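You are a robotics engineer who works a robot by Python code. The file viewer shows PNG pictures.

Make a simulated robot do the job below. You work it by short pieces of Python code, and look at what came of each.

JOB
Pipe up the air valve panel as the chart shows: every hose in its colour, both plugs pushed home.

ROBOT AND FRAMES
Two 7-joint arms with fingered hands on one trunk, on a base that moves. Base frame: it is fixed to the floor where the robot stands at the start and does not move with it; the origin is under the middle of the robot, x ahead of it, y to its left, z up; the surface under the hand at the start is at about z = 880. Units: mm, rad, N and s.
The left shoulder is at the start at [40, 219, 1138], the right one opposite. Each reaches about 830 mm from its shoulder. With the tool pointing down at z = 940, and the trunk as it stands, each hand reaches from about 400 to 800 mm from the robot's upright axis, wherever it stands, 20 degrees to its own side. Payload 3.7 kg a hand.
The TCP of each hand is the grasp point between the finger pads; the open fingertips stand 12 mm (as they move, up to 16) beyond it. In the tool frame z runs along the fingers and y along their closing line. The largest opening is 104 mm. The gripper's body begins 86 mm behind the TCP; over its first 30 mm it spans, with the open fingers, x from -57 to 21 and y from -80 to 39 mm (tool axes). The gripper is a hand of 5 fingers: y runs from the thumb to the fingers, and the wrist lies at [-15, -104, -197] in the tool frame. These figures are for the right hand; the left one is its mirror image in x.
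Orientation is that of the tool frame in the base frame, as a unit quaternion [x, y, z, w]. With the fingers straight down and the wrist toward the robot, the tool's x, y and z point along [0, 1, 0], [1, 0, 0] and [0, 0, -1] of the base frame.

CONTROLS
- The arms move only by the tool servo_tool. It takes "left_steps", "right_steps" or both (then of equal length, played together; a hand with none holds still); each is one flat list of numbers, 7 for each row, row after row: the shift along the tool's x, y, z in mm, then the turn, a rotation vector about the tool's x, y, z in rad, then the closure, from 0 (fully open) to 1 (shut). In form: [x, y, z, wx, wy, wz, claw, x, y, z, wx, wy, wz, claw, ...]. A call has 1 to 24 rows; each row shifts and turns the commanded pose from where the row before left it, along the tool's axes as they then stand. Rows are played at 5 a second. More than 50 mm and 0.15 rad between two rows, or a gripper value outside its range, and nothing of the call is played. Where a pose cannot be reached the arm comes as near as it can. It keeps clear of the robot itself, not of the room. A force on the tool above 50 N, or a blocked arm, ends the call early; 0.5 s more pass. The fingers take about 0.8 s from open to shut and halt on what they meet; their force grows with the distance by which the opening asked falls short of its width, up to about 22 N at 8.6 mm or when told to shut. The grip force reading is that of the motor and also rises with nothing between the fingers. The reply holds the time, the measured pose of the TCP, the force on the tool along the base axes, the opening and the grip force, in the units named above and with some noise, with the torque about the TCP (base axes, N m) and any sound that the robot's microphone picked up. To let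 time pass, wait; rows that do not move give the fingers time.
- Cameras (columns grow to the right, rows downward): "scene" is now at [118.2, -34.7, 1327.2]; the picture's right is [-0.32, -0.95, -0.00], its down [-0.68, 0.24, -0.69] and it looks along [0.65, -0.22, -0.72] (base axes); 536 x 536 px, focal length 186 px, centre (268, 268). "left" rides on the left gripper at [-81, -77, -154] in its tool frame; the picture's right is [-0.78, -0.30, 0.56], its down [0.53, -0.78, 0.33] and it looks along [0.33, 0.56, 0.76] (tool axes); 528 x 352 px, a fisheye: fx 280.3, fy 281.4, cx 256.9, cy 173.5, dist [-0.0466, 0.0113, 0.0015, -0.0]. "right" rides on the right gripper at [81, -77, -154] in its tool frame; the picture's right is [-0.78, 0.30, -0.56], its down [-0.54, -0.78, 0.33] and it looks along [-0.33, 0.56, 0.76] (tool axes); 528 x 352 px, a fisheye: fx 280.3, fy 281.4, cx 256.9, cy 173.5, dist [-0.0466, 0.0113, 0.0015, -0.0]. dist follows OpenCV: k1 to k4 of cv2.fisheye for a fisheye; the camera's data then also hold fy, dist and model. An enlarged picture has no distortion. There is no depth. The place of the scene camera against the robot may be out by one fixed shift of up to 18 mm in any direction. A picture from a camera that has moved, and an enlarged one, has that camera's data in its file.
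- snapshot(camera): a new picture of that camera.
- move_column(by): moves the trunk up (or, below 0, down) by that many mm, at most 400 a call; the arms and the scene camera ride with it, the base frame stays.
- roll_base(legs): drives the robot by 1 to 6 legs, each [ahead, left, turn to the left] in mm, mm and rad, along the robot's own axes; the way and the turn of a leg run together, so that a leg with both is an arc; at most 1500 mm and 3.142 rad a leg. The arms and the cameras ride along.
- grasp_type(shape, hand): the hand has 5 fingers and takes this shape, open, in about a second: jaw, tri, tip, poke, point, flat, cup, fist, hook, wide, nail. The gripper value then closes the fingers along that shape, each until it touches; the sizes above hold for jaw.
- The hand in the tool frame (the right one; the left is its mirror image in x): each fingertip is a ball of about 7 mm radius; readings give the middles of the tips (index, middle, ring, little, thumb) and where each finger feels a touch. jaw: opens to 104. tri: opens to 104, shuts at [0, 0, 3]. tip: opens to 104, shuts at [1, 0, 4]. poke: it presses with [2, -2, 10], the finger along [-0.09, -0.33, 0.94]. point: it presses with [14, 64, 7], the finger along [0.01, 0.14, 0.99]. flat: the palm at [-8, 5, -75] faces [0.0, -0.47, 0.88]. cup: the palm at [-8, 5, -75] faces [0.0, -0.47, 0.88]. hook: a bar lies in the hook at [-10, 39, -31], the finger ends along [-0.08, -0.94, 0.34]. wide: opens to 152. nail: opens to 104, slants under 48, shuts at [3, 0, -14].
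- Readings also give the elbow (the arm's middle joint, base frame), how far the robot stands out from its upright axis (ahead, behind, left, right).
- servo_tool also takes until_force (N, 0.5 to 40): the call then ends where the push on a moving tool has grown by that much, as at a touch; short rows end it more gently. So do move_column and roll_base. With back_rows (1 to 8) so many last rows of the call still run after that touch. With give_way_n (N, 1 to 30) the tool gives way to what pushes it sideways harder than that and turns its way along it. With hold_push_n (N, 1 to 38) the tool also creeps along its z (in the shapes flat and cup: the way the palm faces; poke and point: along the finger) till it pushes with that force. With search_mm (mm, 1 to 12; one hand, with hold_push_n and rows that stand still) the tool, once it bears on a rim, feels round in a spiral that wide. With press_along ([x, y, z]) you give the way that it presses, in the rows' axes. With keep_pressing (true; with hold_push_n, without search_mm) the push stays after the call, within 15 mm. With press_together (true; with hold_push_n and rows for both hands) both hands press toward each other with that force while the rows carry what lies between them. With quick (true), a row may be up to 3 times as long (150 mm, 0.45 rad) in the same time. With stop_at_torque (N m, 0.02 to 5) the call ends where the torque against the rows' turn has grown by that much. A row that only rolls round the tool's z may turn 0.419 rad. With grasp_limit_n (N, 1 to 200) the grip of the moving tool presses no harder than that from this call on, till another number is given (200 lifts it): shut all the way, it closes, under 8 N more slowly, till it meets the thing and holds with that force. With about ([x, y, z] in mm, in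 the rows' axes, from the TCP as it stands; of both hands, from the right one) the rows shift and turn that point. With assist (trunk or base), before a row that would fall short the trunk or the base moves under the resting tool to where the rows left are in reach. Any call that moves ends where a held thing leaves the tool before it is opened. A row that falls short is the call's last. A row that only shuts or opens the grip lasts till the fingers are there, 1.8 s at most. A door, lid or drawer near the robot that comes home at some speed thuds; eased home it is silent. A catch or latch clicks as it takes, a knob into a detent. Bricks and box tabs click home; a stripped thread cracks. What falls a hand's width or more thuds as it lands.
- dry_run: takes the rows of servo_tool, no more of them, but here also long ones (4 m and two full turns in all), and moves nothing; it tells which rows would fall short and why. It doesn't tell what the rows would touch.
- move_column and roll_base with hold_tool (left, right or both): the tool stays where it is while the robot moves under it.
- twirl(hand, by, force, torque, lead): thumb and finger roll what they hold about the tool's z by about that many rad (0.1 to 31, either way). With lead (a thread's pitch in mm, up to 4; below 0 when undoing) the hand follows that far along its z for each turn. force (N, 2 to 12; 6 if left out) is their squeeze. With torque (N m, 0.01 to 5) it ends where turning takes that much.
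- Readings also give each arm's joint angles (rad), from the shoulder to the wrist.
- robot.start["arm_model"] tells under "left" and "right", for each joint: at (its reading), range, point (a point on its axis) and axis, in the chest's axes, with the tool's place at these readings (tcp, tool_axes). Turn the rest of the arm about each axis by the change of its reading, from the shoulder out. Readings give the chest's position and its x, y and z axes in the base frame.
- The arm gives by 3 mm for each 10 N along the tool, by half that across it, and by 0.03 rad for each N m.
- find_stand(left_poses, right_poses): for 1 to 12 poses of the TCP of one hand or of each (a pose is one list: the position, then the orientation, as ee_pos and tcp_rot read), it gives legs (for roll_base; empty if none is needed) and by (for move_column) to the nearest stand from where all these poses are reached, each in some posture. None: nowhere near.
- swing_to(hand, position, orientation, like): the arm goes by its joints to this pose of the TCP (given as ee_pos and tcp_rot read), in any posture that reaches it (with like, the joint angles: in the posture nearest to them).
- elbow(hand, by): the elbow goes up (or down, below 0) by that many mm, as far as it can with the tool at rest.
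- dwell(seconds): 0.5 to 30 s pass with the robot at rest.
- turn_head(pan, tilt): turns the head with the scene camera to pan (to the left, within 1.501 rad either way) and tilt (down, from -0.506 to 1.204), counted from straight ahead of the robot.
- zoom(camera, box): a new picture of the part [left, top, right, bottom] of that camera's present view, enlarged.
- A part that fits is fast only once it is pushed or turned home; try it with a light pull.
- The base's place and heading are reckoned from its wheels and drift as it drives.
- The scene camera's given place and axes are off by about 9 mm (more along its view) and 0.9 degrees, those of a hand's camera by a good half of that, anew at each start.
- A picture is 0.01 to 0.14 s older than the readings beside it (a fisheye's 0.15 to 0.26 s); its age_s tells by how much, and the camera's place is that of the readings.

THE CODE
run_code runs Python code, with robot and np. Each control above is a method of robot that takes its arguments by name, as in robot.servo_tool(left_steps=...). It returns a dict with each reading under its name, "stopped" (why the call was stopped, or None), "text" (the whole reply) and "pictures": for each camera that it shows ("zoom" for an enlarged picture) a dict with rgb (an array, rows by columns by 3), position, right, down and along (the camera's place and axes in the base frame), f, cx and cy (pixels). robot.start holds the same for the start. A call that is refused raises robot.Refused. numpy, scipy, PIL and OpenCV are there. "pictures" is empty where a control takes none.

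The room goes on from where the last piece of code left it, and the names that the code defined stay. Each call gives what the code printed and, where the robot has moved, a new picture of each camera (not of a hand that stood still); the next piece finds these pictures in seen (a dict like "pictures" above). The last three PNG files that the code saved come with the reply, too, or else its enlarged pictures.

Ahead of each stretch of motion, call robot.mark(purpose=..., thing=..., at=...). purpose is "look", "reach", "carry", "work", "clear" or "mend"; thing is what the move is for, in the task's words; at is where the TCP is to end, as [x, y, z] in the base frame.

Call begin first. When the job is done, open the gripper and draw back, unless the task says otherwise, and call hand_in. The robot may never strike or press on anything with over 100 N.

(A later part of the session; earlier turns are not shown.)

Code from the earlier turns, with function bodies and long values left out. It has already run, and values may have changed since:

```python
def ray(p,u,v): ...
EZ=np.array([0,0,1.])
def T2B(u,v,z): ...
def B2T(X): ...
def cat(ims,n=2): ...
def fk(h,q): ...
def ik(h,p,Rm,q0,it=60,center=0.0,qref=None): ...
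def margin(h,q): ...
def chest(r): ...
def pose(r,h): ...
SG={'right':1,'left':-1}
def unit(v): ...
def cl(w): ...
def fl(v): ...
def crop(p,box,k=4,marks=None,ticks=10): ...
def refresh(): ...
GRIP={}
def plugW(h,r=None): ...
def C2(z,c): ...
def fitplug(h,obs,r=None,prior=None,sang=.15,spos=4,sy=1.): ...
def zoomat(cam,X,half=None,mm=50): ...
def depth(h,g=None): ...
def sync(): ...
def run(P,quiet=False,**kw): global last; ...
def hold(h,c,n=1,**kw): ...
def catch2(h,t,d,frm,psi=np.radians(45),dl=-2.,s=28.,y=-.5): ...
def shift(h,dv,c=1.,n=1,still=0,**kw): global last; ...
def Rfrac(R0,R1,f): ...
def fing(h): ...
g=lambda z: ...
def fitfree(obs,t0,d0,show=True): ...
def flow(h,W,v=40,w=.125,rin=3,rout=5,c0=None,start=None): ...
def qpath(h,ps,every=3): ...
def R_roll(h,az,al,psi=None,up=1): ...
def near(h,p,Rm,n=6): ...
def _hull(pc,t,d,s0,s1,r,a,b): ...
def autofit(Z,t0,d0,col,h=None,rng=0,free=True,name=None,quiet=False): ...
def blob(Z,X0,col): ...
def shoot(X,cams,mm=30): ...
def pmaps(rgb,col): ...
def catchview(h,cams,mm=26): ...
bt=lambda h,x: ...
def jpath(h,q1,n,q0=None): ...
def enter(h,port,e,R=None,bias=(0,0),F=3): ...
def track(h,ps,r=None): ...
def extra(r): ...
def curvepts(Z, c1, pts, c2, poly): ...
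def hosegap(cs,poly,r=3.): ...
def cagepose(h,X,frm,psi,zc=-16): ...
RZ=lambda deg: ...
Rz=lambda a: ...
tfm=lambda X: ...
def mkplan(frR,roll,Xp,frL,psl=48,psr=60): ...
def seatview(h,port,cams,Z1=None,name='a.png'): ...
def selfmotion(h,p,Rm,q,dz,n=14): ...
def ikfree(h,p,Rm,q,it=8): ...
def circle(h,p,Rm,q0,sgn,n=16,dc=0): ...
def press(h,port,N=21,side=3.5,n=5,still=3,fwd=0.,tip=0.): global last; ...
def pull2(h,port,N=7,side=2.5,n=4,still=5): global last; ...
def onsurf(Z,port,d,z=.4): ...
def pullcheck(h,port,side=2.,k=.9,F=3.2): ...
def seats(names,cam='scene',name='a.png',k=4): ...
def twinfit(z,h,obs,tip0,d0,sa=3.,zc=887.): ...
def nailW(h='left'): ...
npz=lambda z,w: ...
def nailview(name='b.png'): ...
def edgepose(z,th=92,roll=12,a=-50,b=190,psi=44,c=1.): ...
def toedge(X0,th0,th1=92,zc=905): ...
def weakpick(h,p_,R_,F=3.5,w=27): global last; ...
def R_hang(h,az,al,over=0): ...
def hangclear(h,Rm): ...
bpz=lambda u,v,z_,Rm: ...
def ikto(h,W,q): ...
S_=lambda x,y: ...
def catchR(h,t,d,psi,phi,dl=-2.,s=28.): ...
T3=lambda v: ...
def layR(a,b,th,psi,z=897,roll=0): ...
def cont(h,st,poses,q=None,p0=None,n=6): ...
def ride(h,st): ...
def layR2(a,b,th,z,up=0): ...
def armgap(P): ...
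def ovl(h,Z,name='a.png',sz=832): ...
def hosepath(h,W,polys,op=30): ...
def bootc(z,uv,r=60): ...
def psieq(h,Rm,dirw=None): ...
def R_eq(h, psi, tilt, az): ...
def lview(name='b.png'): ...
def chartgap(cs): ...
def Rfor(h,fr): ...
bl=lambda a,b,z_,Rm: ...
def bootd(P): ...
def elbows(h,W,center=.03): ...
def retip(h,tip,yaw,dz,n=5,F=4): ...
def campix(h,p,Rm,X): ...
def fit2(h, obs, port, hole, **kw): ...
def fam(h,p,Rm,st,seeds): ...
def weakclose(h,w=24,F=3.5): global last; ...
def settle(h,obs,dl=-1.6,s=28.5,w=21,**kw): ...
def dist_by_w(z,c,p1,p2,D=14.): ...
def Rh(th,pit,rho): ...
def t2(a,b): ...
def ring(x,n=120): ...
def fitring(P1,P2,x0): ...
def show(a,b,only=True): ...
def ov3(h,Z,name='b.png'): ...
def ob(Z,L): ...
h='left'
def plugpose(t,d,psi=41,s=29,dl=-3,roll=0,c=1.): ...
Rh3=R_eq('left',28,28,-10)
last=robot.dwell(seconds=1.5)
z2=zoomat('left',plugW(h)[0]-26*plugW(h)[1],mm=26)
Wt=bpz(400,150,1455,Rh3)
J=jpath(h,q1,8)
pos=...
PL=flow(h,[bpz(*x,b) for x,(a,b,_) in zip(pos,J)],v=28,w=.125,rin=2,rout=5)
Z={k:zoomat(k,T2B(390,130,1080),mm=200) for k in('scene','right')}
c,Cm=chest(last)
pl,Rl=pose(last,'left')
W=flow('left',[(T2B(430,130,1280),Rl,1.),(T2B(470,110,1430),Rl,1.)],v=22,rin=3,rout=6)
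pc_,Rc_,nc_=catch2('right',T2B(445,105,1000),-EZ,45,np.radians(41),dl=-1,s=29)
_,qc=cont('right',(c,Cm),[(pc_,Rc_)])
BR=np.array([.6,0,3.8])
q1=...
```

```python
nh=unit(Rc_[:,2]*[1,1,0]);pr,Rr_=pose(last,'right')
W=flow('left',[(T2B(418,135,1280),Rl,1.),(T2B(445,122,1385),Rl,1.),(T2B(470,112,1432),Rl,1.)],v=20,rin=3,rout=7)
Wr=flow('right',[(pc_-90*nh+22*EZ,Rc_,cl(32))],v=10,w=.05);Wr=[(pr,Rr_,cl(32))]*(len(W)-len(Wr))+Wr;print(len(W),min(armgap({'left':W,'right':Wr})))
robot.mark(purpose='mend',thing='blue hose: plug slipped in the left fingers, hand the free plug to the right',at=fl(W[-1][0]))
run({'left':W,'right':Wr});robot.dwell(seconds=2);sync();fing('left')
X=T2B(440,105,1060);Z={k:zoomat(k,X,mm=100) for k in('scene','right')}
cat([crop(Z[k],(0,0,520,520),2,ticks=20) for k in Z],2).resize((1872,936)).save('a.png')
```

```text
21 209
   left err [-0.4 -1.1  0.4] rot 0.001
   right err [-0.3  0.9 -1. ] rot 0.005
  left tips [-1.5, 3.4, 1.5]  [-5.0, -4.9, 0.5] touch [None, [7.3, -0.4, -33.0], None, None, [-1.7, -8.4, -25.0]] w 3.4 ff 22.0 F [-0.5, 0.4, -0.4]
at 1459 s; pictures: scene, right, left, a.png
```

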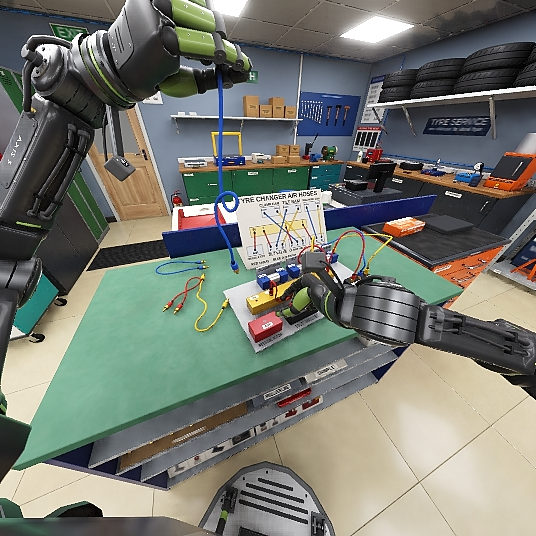

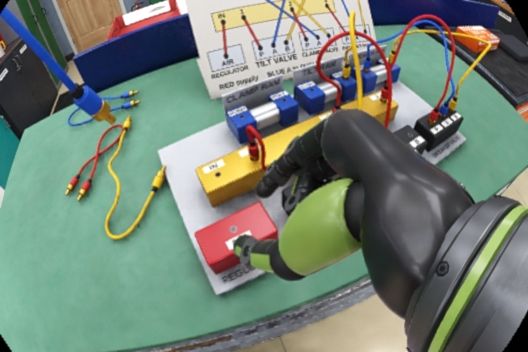

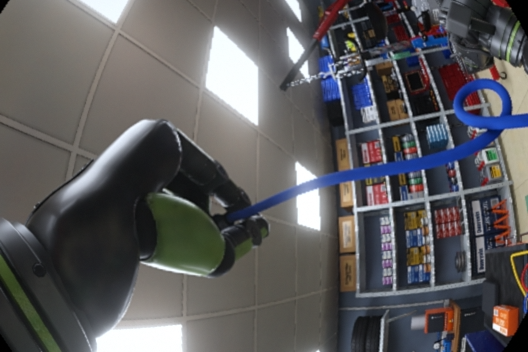

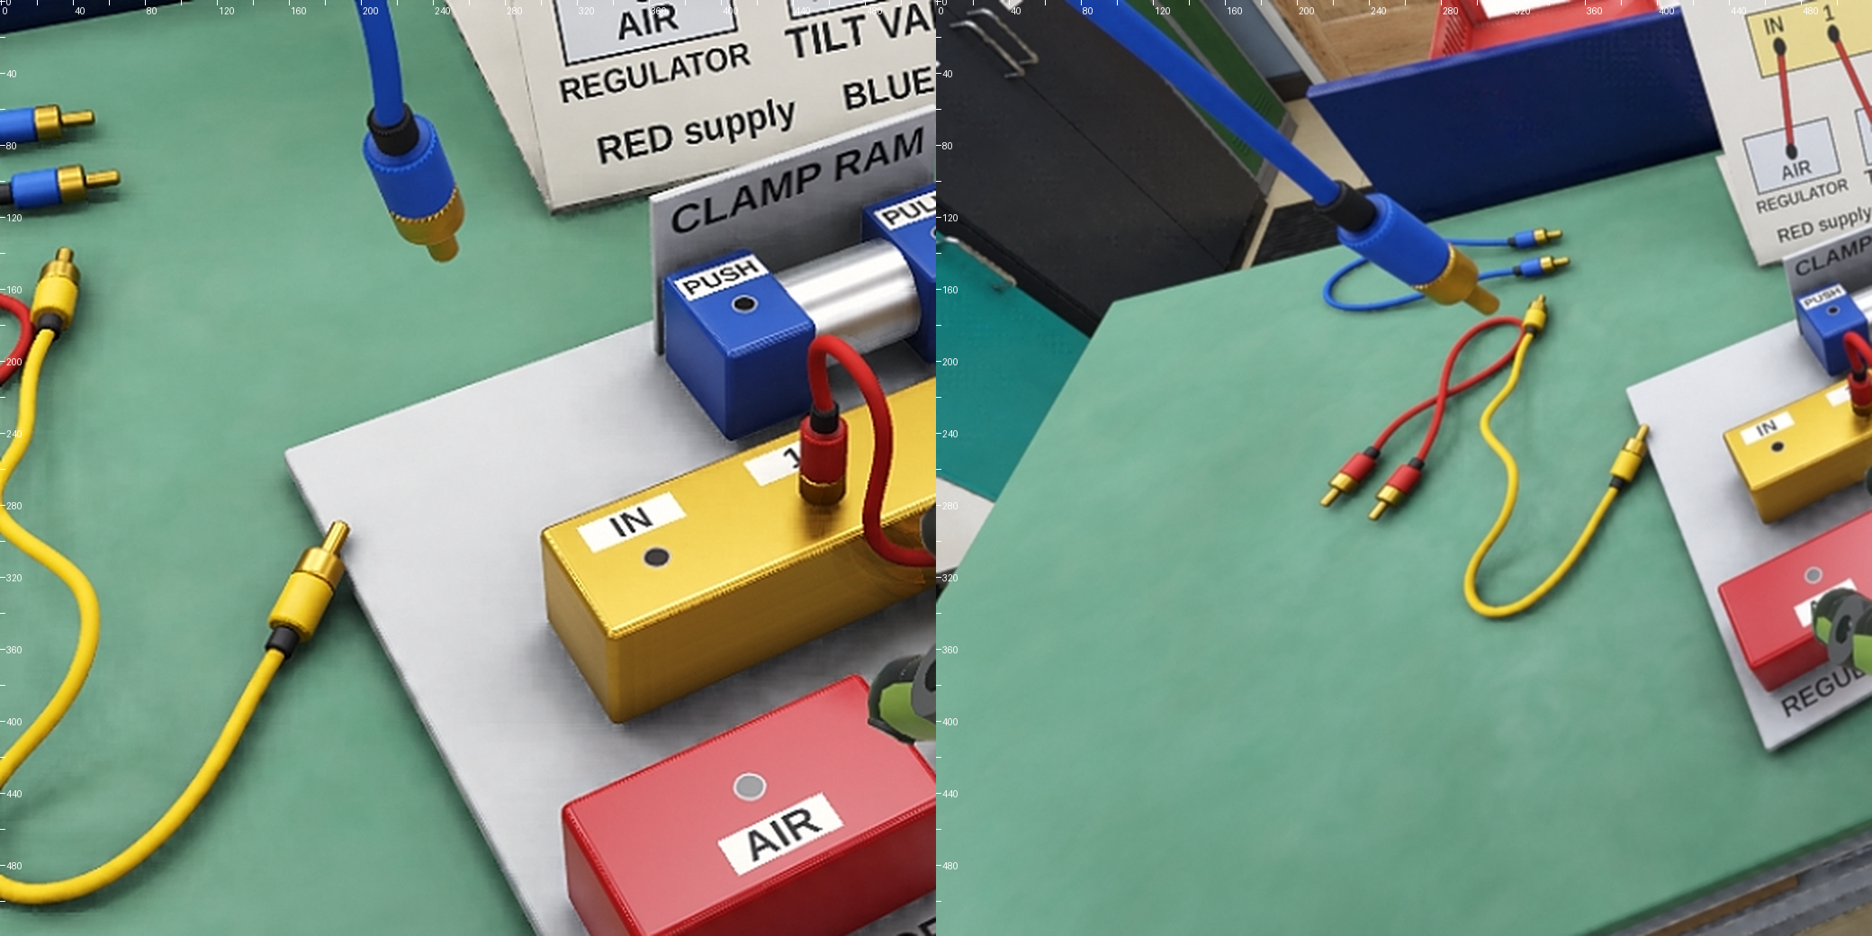

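```python
t,d=fitfree([(Z['scene'],'scene',0,(247,139),.4),(Z['scene'],'scene',47,(216.5,67),.4),(Z['right'],'right',0,(308.5,170),.4),(Z['right'],'right',47,(219,108),.4)],T2B(450,120,1100),-EZ);print(B2T(t),T3(d))
zs=robot.zoom(camera='scene',box=[195,170,260,235])['pictures']['zoom'];zl=robot.zoom(camera='left',box=[418,60,528,170])['pictures']['zoom']
cat([crop(g(zs),(0,0,520,520),2,ticks=20),crop(g(zl),(0,0,520,520),2,ticks=20)],2).resize((1872,936)).save('a.png')
```

```text
tip [ -56.4   27.2 1107.6] dir [ 0.2  0.3 -0.9] res [-0.6  1.4  0.4  0.2  0.6 -1.3 -0.4 -0.3]
[ 438.8  126.2 1107.6] [ 0.2  0.3 -0.9]
at 1459 s; pictures: a.png
```

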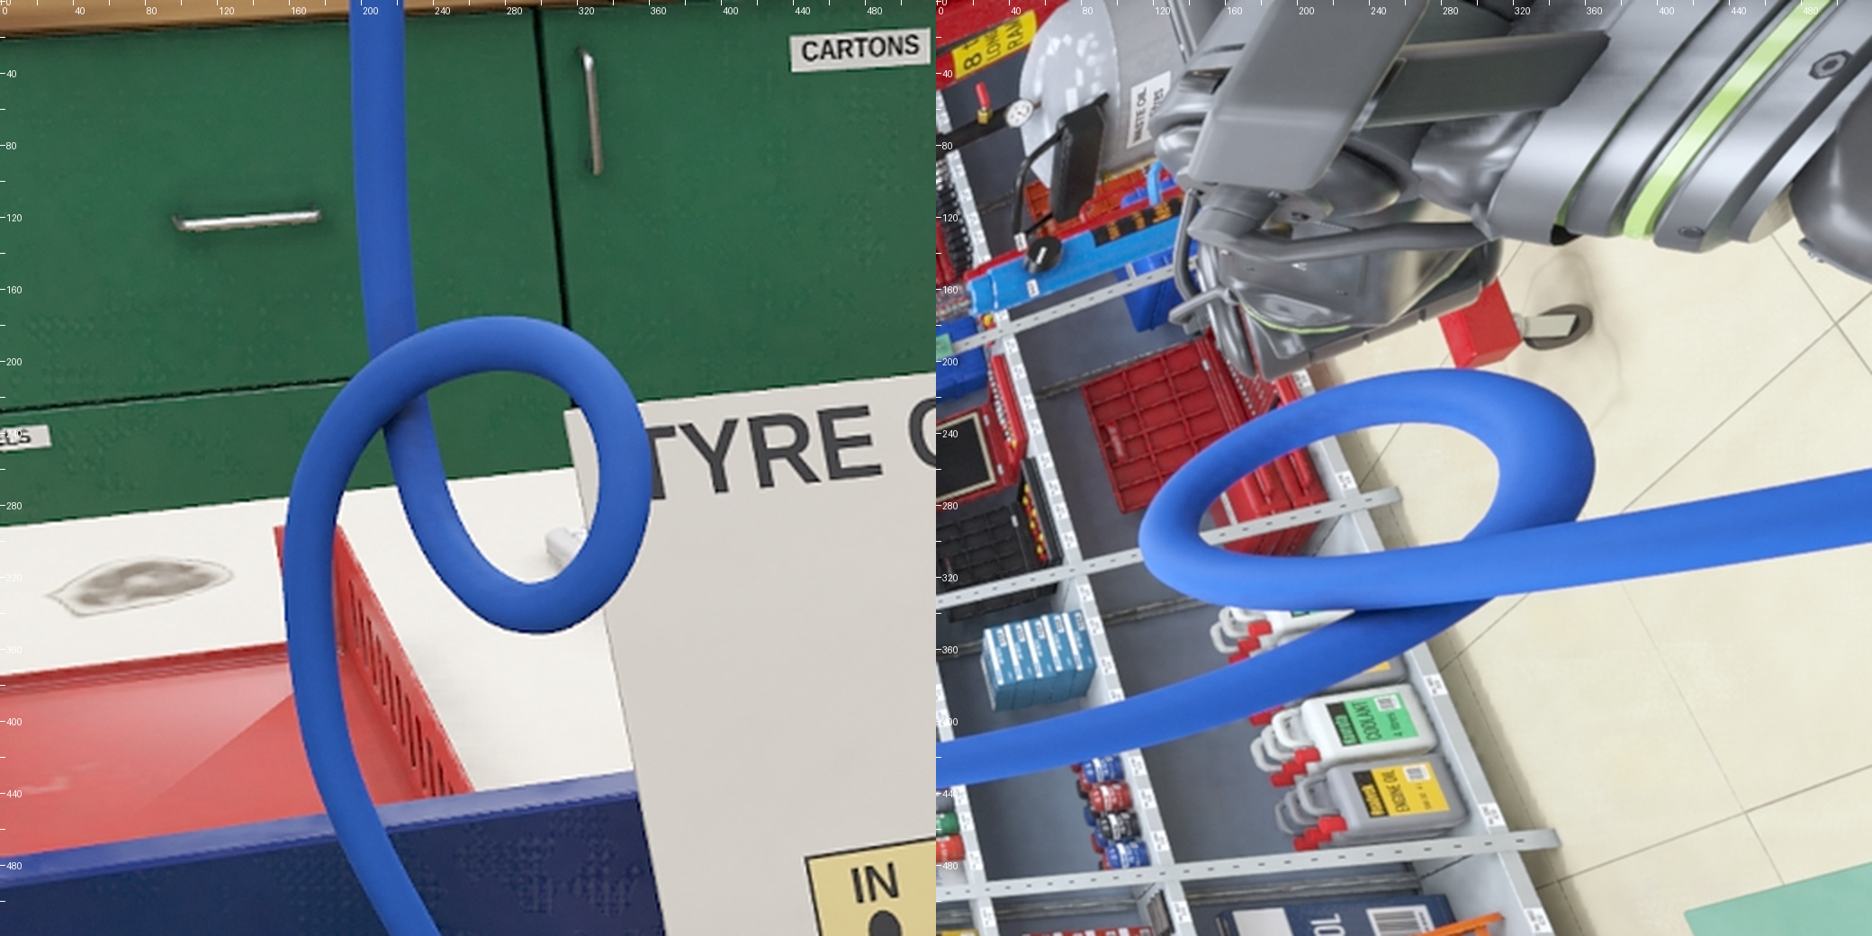

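```python
p1,R1,n1=catch2('right',t,d,50,np.radians(41),dl=-.6,s=28.7);print(T3(n1),np.degrees(np.arcsin(-R1[2,2])))
W=flow('right',[(p1-62*n1+2*EZ,Rfrac(pose(last,'right')[1],R1,.8),cl(31)),(p1-30*n1,R1,cl(30)),(p1-1.*n1,R1,cl(26))],v=17,w=.08,rin=2,rout=5);track('right',W);print(min(armgap({'right':W})))
robot.mark(purpose='reach',thing='free plug of the blue hose for tilt valve A',at=fl(p1))
run({'right':W+[W[-1]]});p,Rm=pose(last,'right');GRIP['right']=(Rm.T@(t-p),Rm.T@d);depth('right')
Z=catchview('right',('scene','right'))
```

```text
[-0.8  0.5 -0. ] 45.77160233385565
  track right end [ 1.46  0.2  -1.29  2.13  0.47 -1.45  1.93] min margin 0.22 maxerr 0.0 elbow over table z 9999
157
   right err [-0.1 -1.2  0.9] rot 0.006
   right depth offset 1.1 (+ is outward), grip 29.9 from tip, y 0.1
  right tips [0.1, 19.8, 3.9]  [0.3, -20.8, 3.0] touch None w 27.0 ff 0.0 F [0.1, -0.2, 0.7]
at 1462 s; pictures: scene, right, a.png
```

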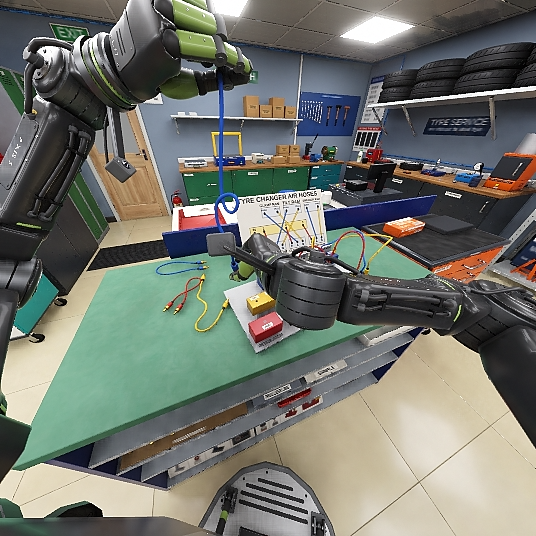

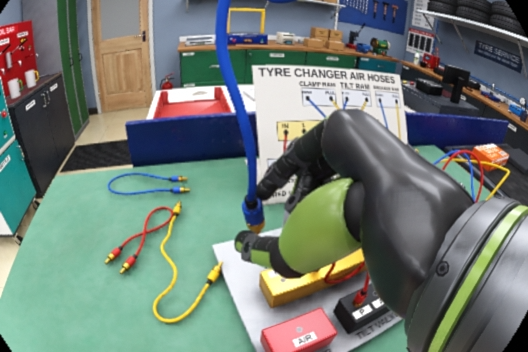

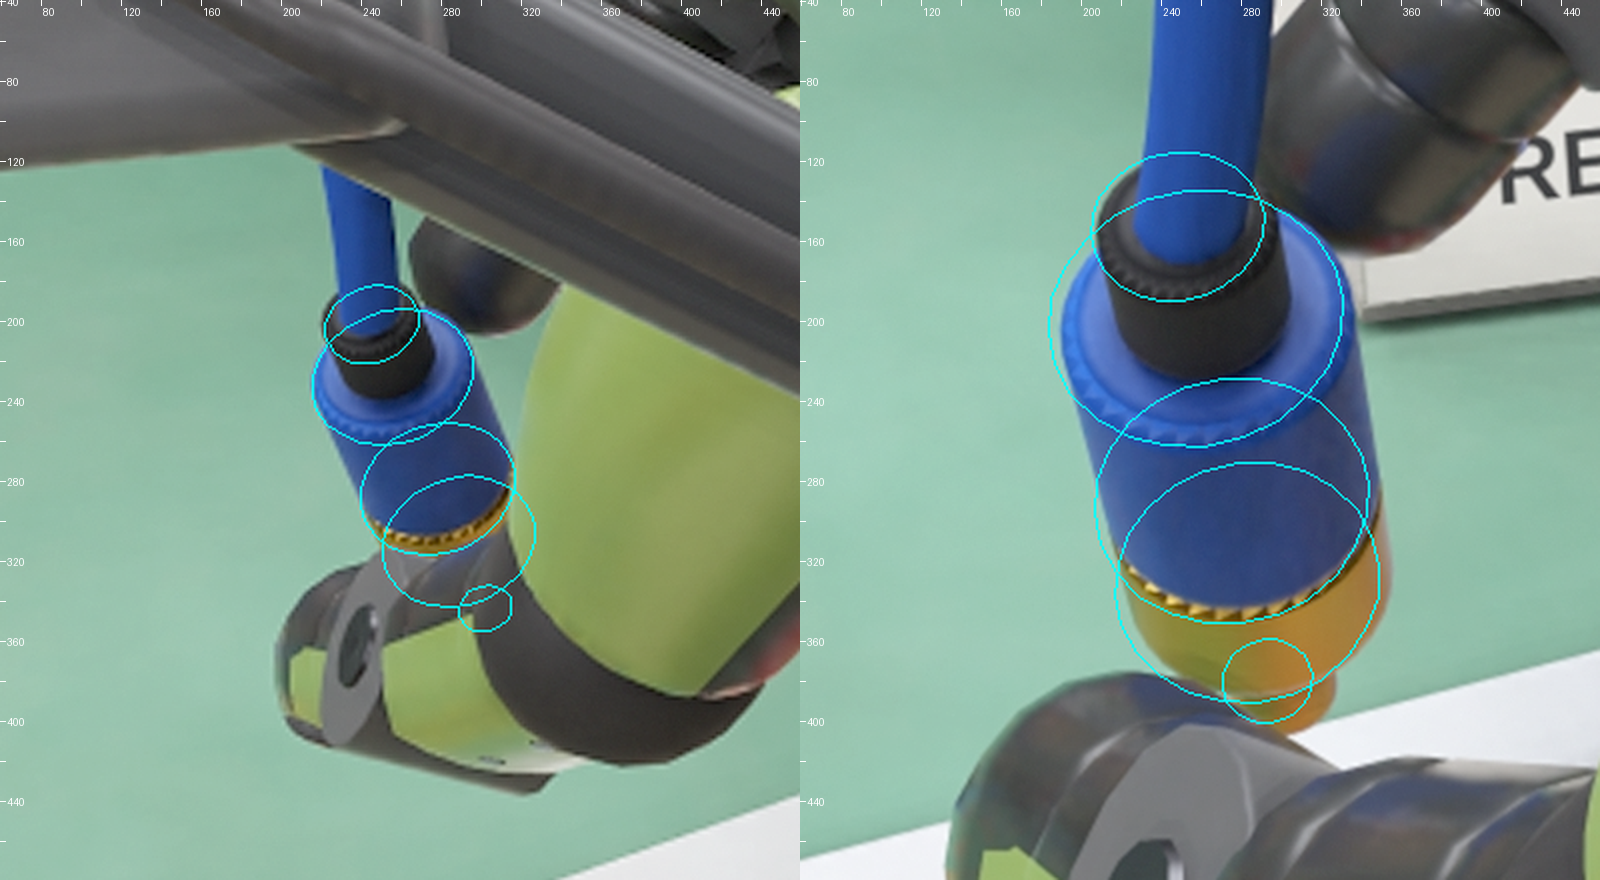

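```python
settle('right',[(Z['right'],'right',47,(253.5,155)),(Z['right'],'right',40,(264,199)),(Z['right'],'right',0,(304,384)),(Z['scene'],'scene',47,(245,201)),(Z['scene'],'scene',40,(256,226))],dl=-.6,s=28.5,w=21,spos=1.5,sy=1.5,sang=.08)
Z=catchview('right',('scene','right'))
```

```text
right tip [-19.   -0.4  26. ] centre [ 1.3 -0.1  3.9] y0 -0.5 psi 42.5 side -0.4 res/sigma [-0.3 -0.1 -0.4 -0.4 -0.1  0.1  0.3  0.4  0.  -0.1]
   right depth offset 0.6 (+ is outward), grip 29.6 from tip, y -0.1
mv [0.2 0.3 1.5]
   right depth offset -1.4 (+ is outward), grip 28.6 from tip, y -1.0
  right tips [0.9, 13.9, 2.4]  [0.1, -13.7, 2.8] touch [[0.5, 8.5, 2.6], None, None, None, [0.7, -5.8, 1.6]] w 19.2 ff 0.2 F [1.1, 0.8, 0.2]
at 1463 s; pictures: scene, right, a.png
```

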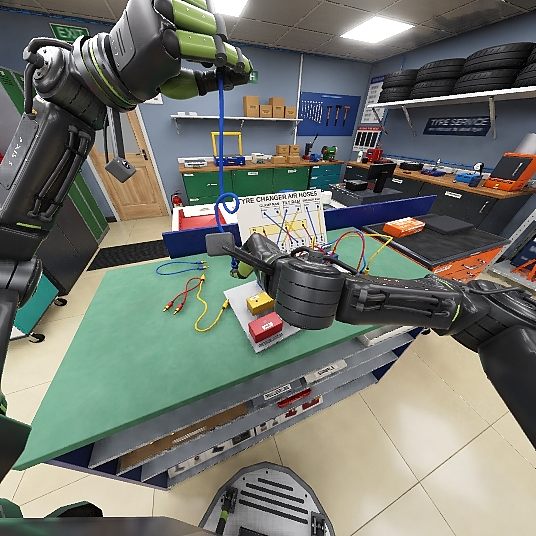

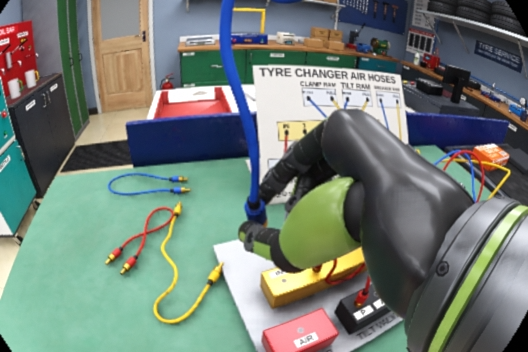

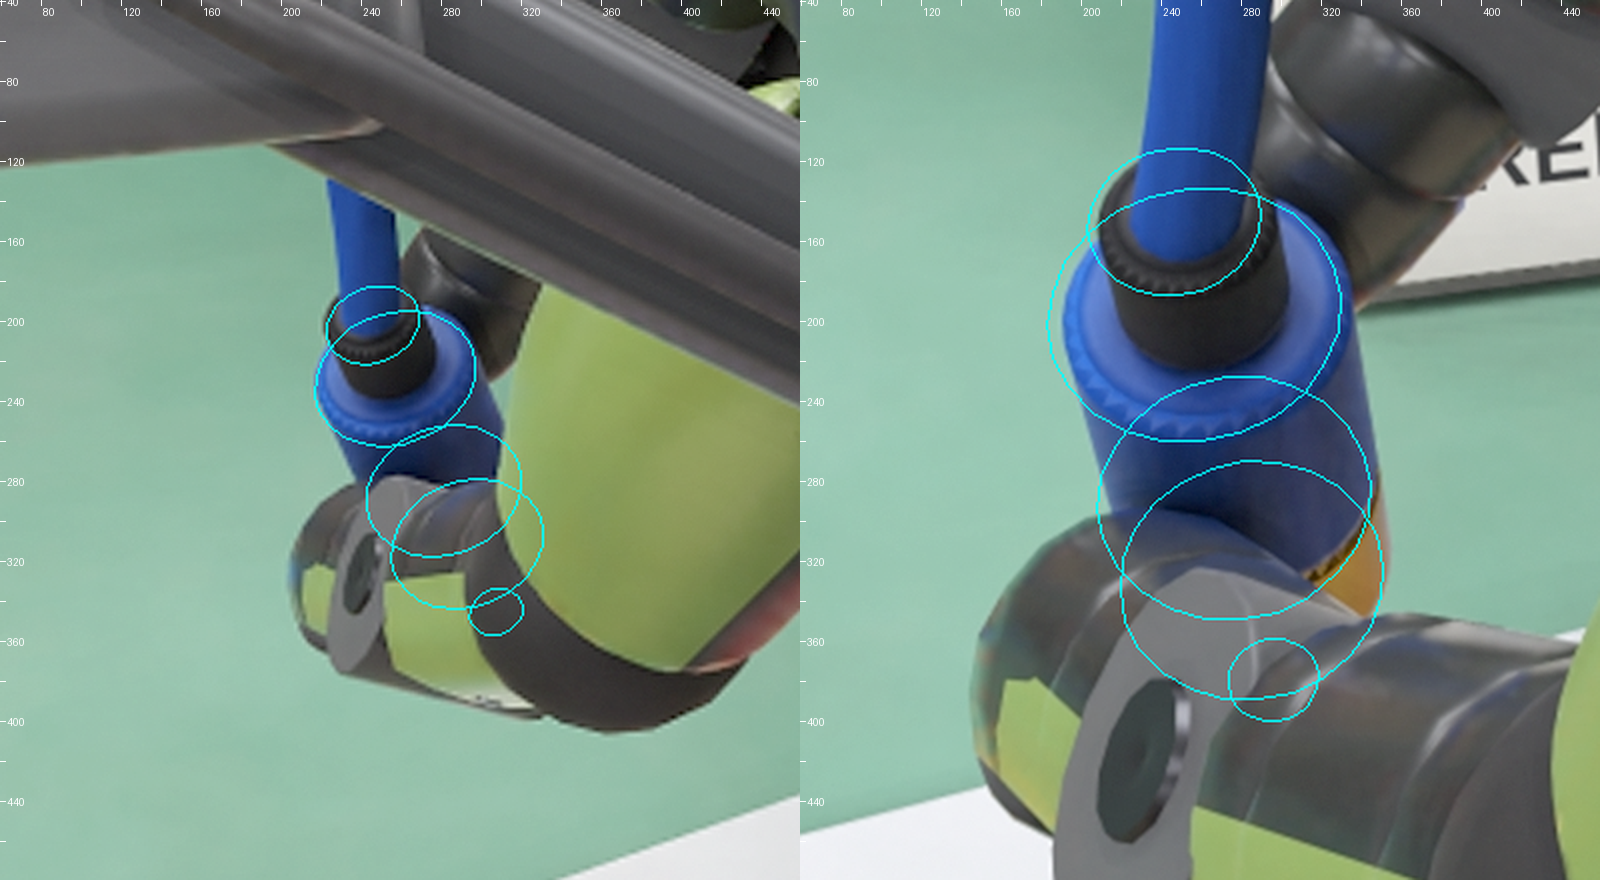

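```python
fitplug('right',[(Z['right'],'right',47,(253.5,153)),(Z['right'],'right',40,(264,196.5)),(Z['right'],'right',22.5,(283,284)),(Z['scene'],'scene',47,(246,201)),(Z['scene'],'scene',40,(257,226.5))],sy=1.,spos=3,sang=.1);depth('right')
p,Rm=pose(last,'right');print(GRIP['right'])
def ownray(h,z,uv,y0):
    p,Rm=pose(last,h);o,d_=ray(C2(z,h),*uv);o=Rm.T@(o-p);d_=Rm.T@d_;X=o+d_*(y0-o[1])/d_[1];return X
for uv in((253.5,153),(264,196.5)): print(ownray('right',Z['right'],uv,0.5))
```

```text
right tip [-21.5  -0.2  24.6] centre [-0.6  0.1  3.1] y0 0.7 psi 44.2 side -0.6 res/sigma [-0.5 -0.3 -0.5 -0.6 -0.1 -0.3  0.3  0.4  0.4 -0.2]
   right depth offset -1.3 (+ is outward), grip 30.3 from tip, y 0.1
(array([-21.5,  -0.2,  24.6]), array([-0.7, -0. ,  0.7]))
[10.4  0.5 -8.7]
[ 5.   0.5 -3. ]
at 1463 s; pictures: none, as the robot has not moved
```

```python
dl0,s0,y0,n_=depth('right');tw,dw_=plugW('right');pp,RR=pose(last,'right')
shift('right',RR@(-1.0*n_+1.0*GRIP['right'][1]),c=cl(24),n=1,still=2);pp,RR=pose(last,'right');GRIP['right']=(RR.T@(tw-pp),RR.T@dw_);depth('right')
Z=catchview('right',('scene','right'))
```

```text
right depth offset -1.3 (+ is outward), grip 30.3 from tip, y 0.1
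   right depth offset -0.5 (+ is outward), grip 29.2 from tip, y -0.3
  right tips [2.0, 19.2, 3.8]  [0.1, -20.3, 2.5] touch None w 24.2 ff 0.1 F [-0.8, -0.5, -1.4]
at 1463 s; pictures: scene, right, a.png
```

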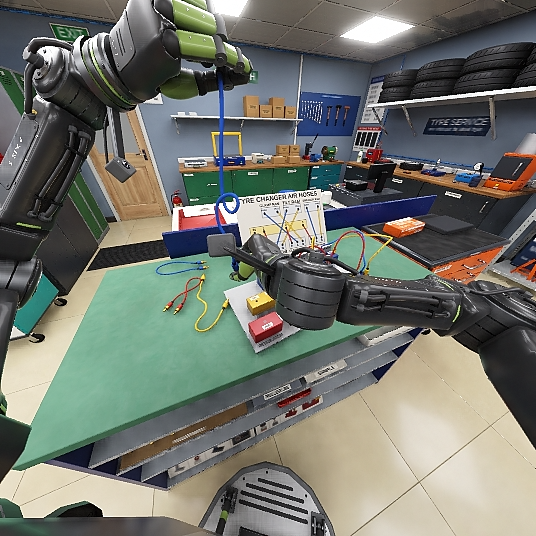

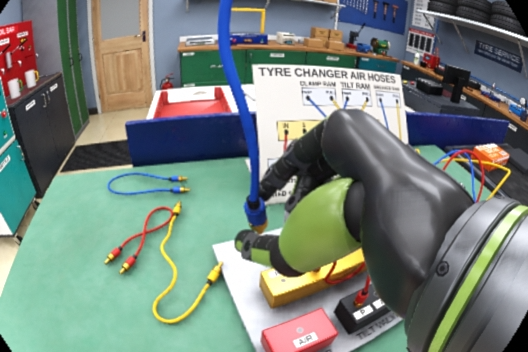

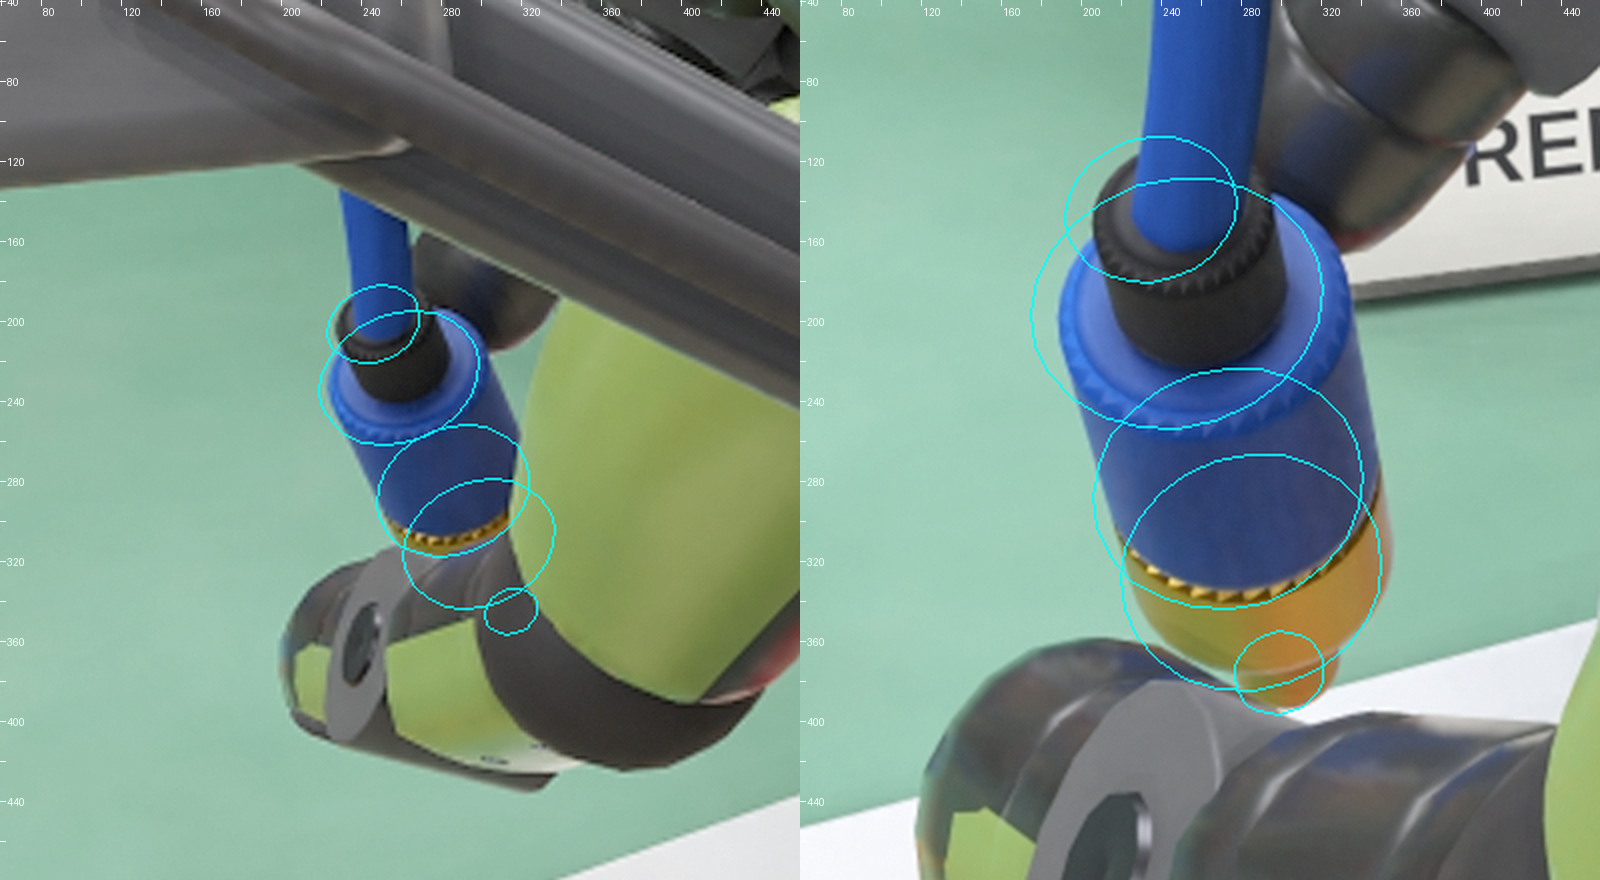

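```python
last=robot.dwell(seconds=1);sync();Z=catchview('right',('scene','right'))
def owndepth(h,z,uvs,y0=0.):
    o=[]
    for uv in uvs: o.append(ownray(h,z,uv,y0))
    d_=GRIP[h][1];n=unit(np.cross([0,1.,0],d_));n*=np.sign(n[2]);print([round(float((x-np.array([.6*SG[h],0,3.8]))@n),1) for x in o],[x.round(1) for x in o])
```

```text
right tips [2.0, 19.2, 3.8]  [0.1, -20.3, 2.5] touch None w 24.2 ff 0.0 F [-0.1, -0.8, -0.1]
at 1464 s; pictures: scene, a.png
```

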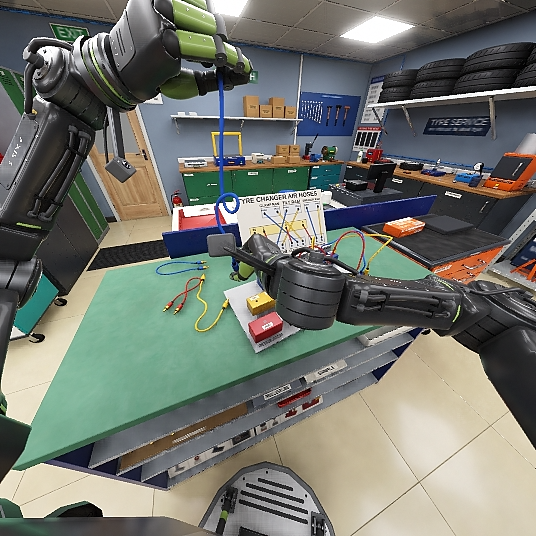

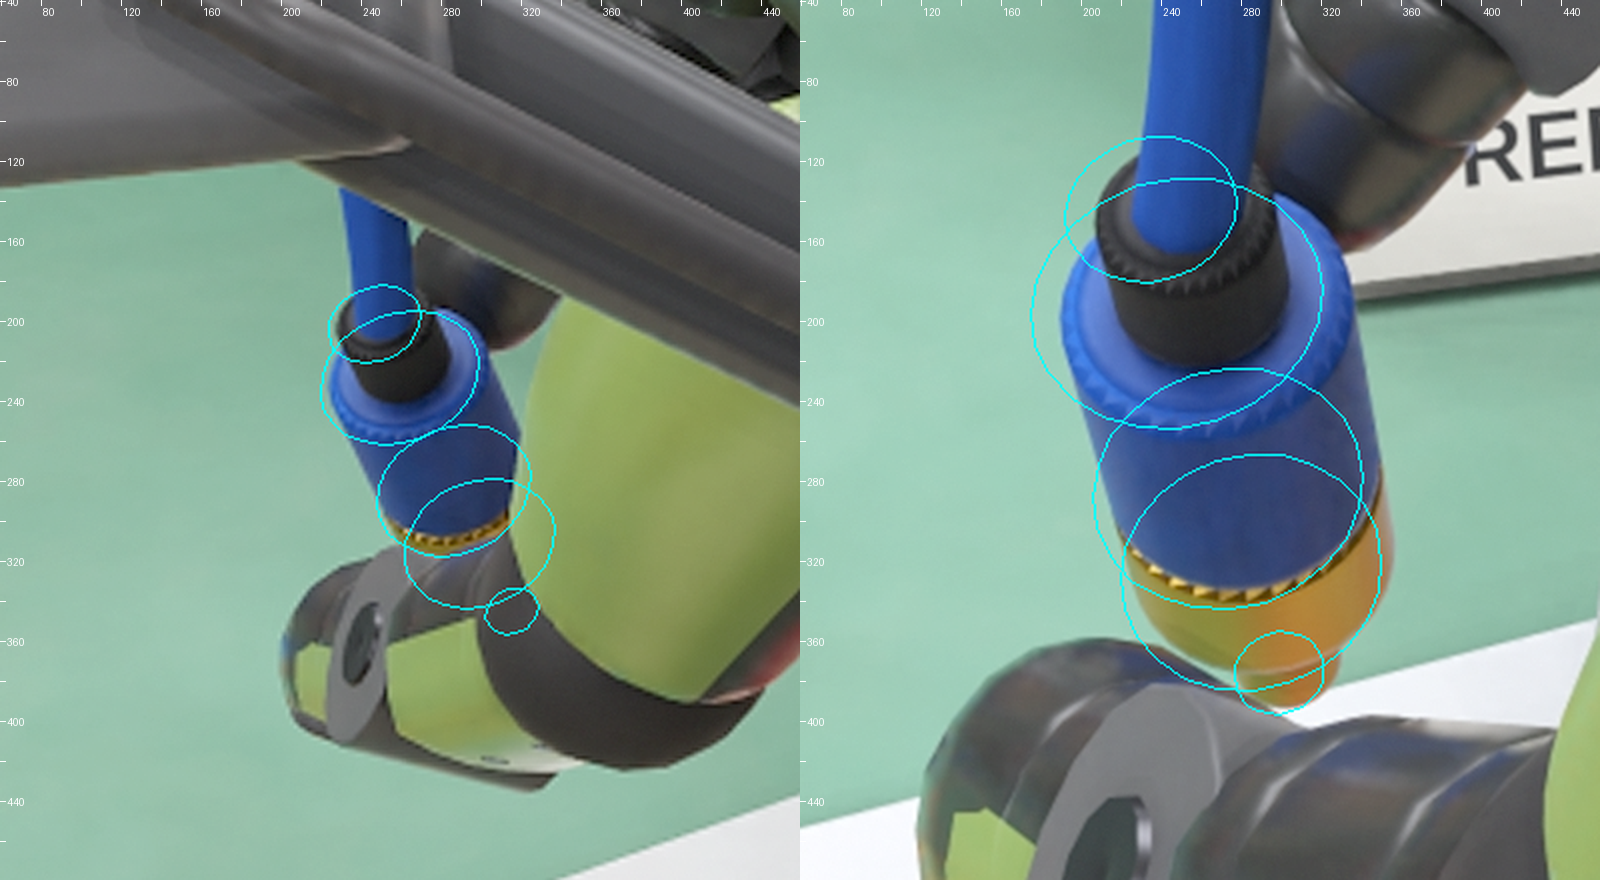

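```python
owndepth('right',Z['right'],[(252.5,148),(263.5,195),(283.5,276)])
dl0,s0,y0,n_=depth('right');tw,dw_=plugW('right');pp,RR=pose(last,'right')
shift('right',RR@(-1.2*n_),c=cl(24),n=1,still=2);p2,R2=pose(last,'right');print((RR.T@(p2-pp)).round(1),(RR.T@(p2-pp))@n_)
Z=catchview('right',('scene','right'))
```

```text
[-2.1, -1.9, -1.6] [array([ 11.3,   0. , -10.2]), array([ 5.6,  0. , -4.1]), array([-5.3,  0. ,  7.6])]
   right depth offset -0.5 (+ is outward), grip 29.2 from tip, y -0.3
[-0.5 -0.3 -0.8] -0.9453693933771814
  right tips [2.0, 19.2, 3.8]  [0.1, -20.3, 2.5] touch None w 24.2 ff 0.0 F [0.8, -0.1, 0.5]
at 1465 s; pictures: scene, a.png
```

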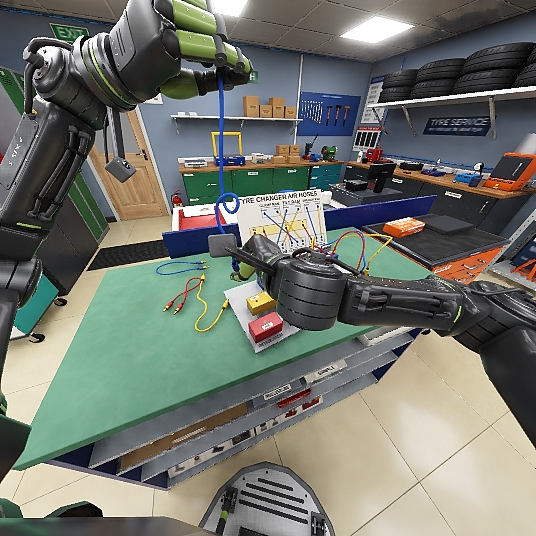

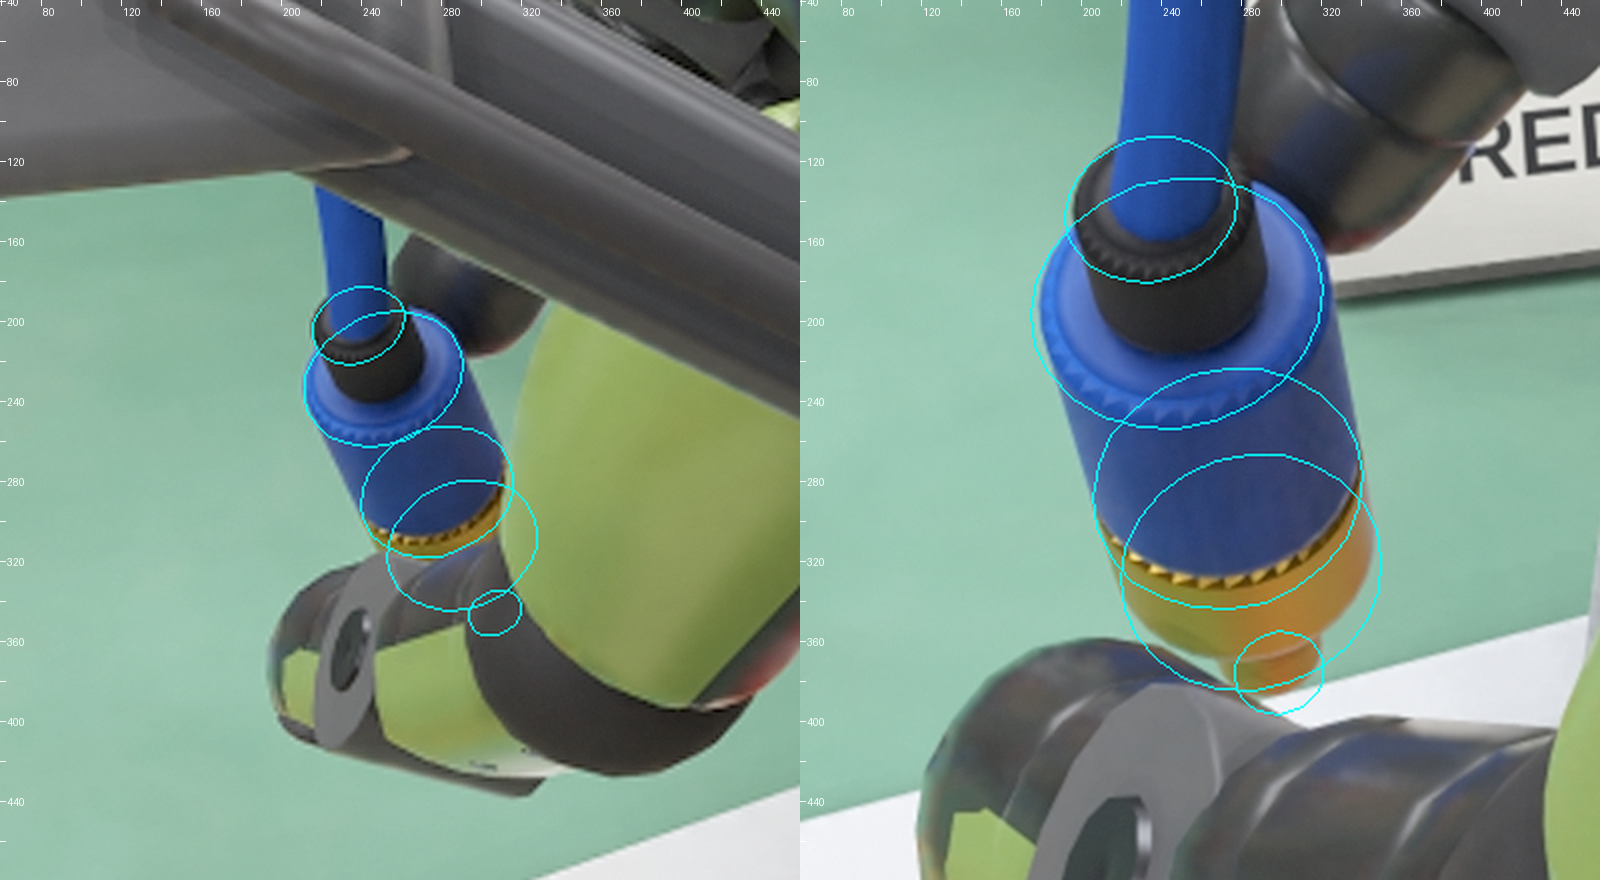

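```python
owndepth('right',Z['right'],[(241.5,143),(253,189),(274,270)])
hold('right',1.,n=2,grasp_limit_n=200);Z=catchview('right',('scene','right'))
```

```text
[-1.1, -0.9, -0.7] [array([12.4,  0. , -9.9]), array([ 6.8,  0. , -3.9]), array([-4.1,  0. ,  7.6])]
  right tips [1.0, 9.4, 4.2]  [-0.3, -11.7, 2.3] touch [[1.5, 5.9, 4.3], None, None, None, [0.7, -8.4, 3.3]] w 8.2 ff 22.4 F [0.2, 0.9, 0.6]
at 1467 s; pictures: scene, right, a.png
```

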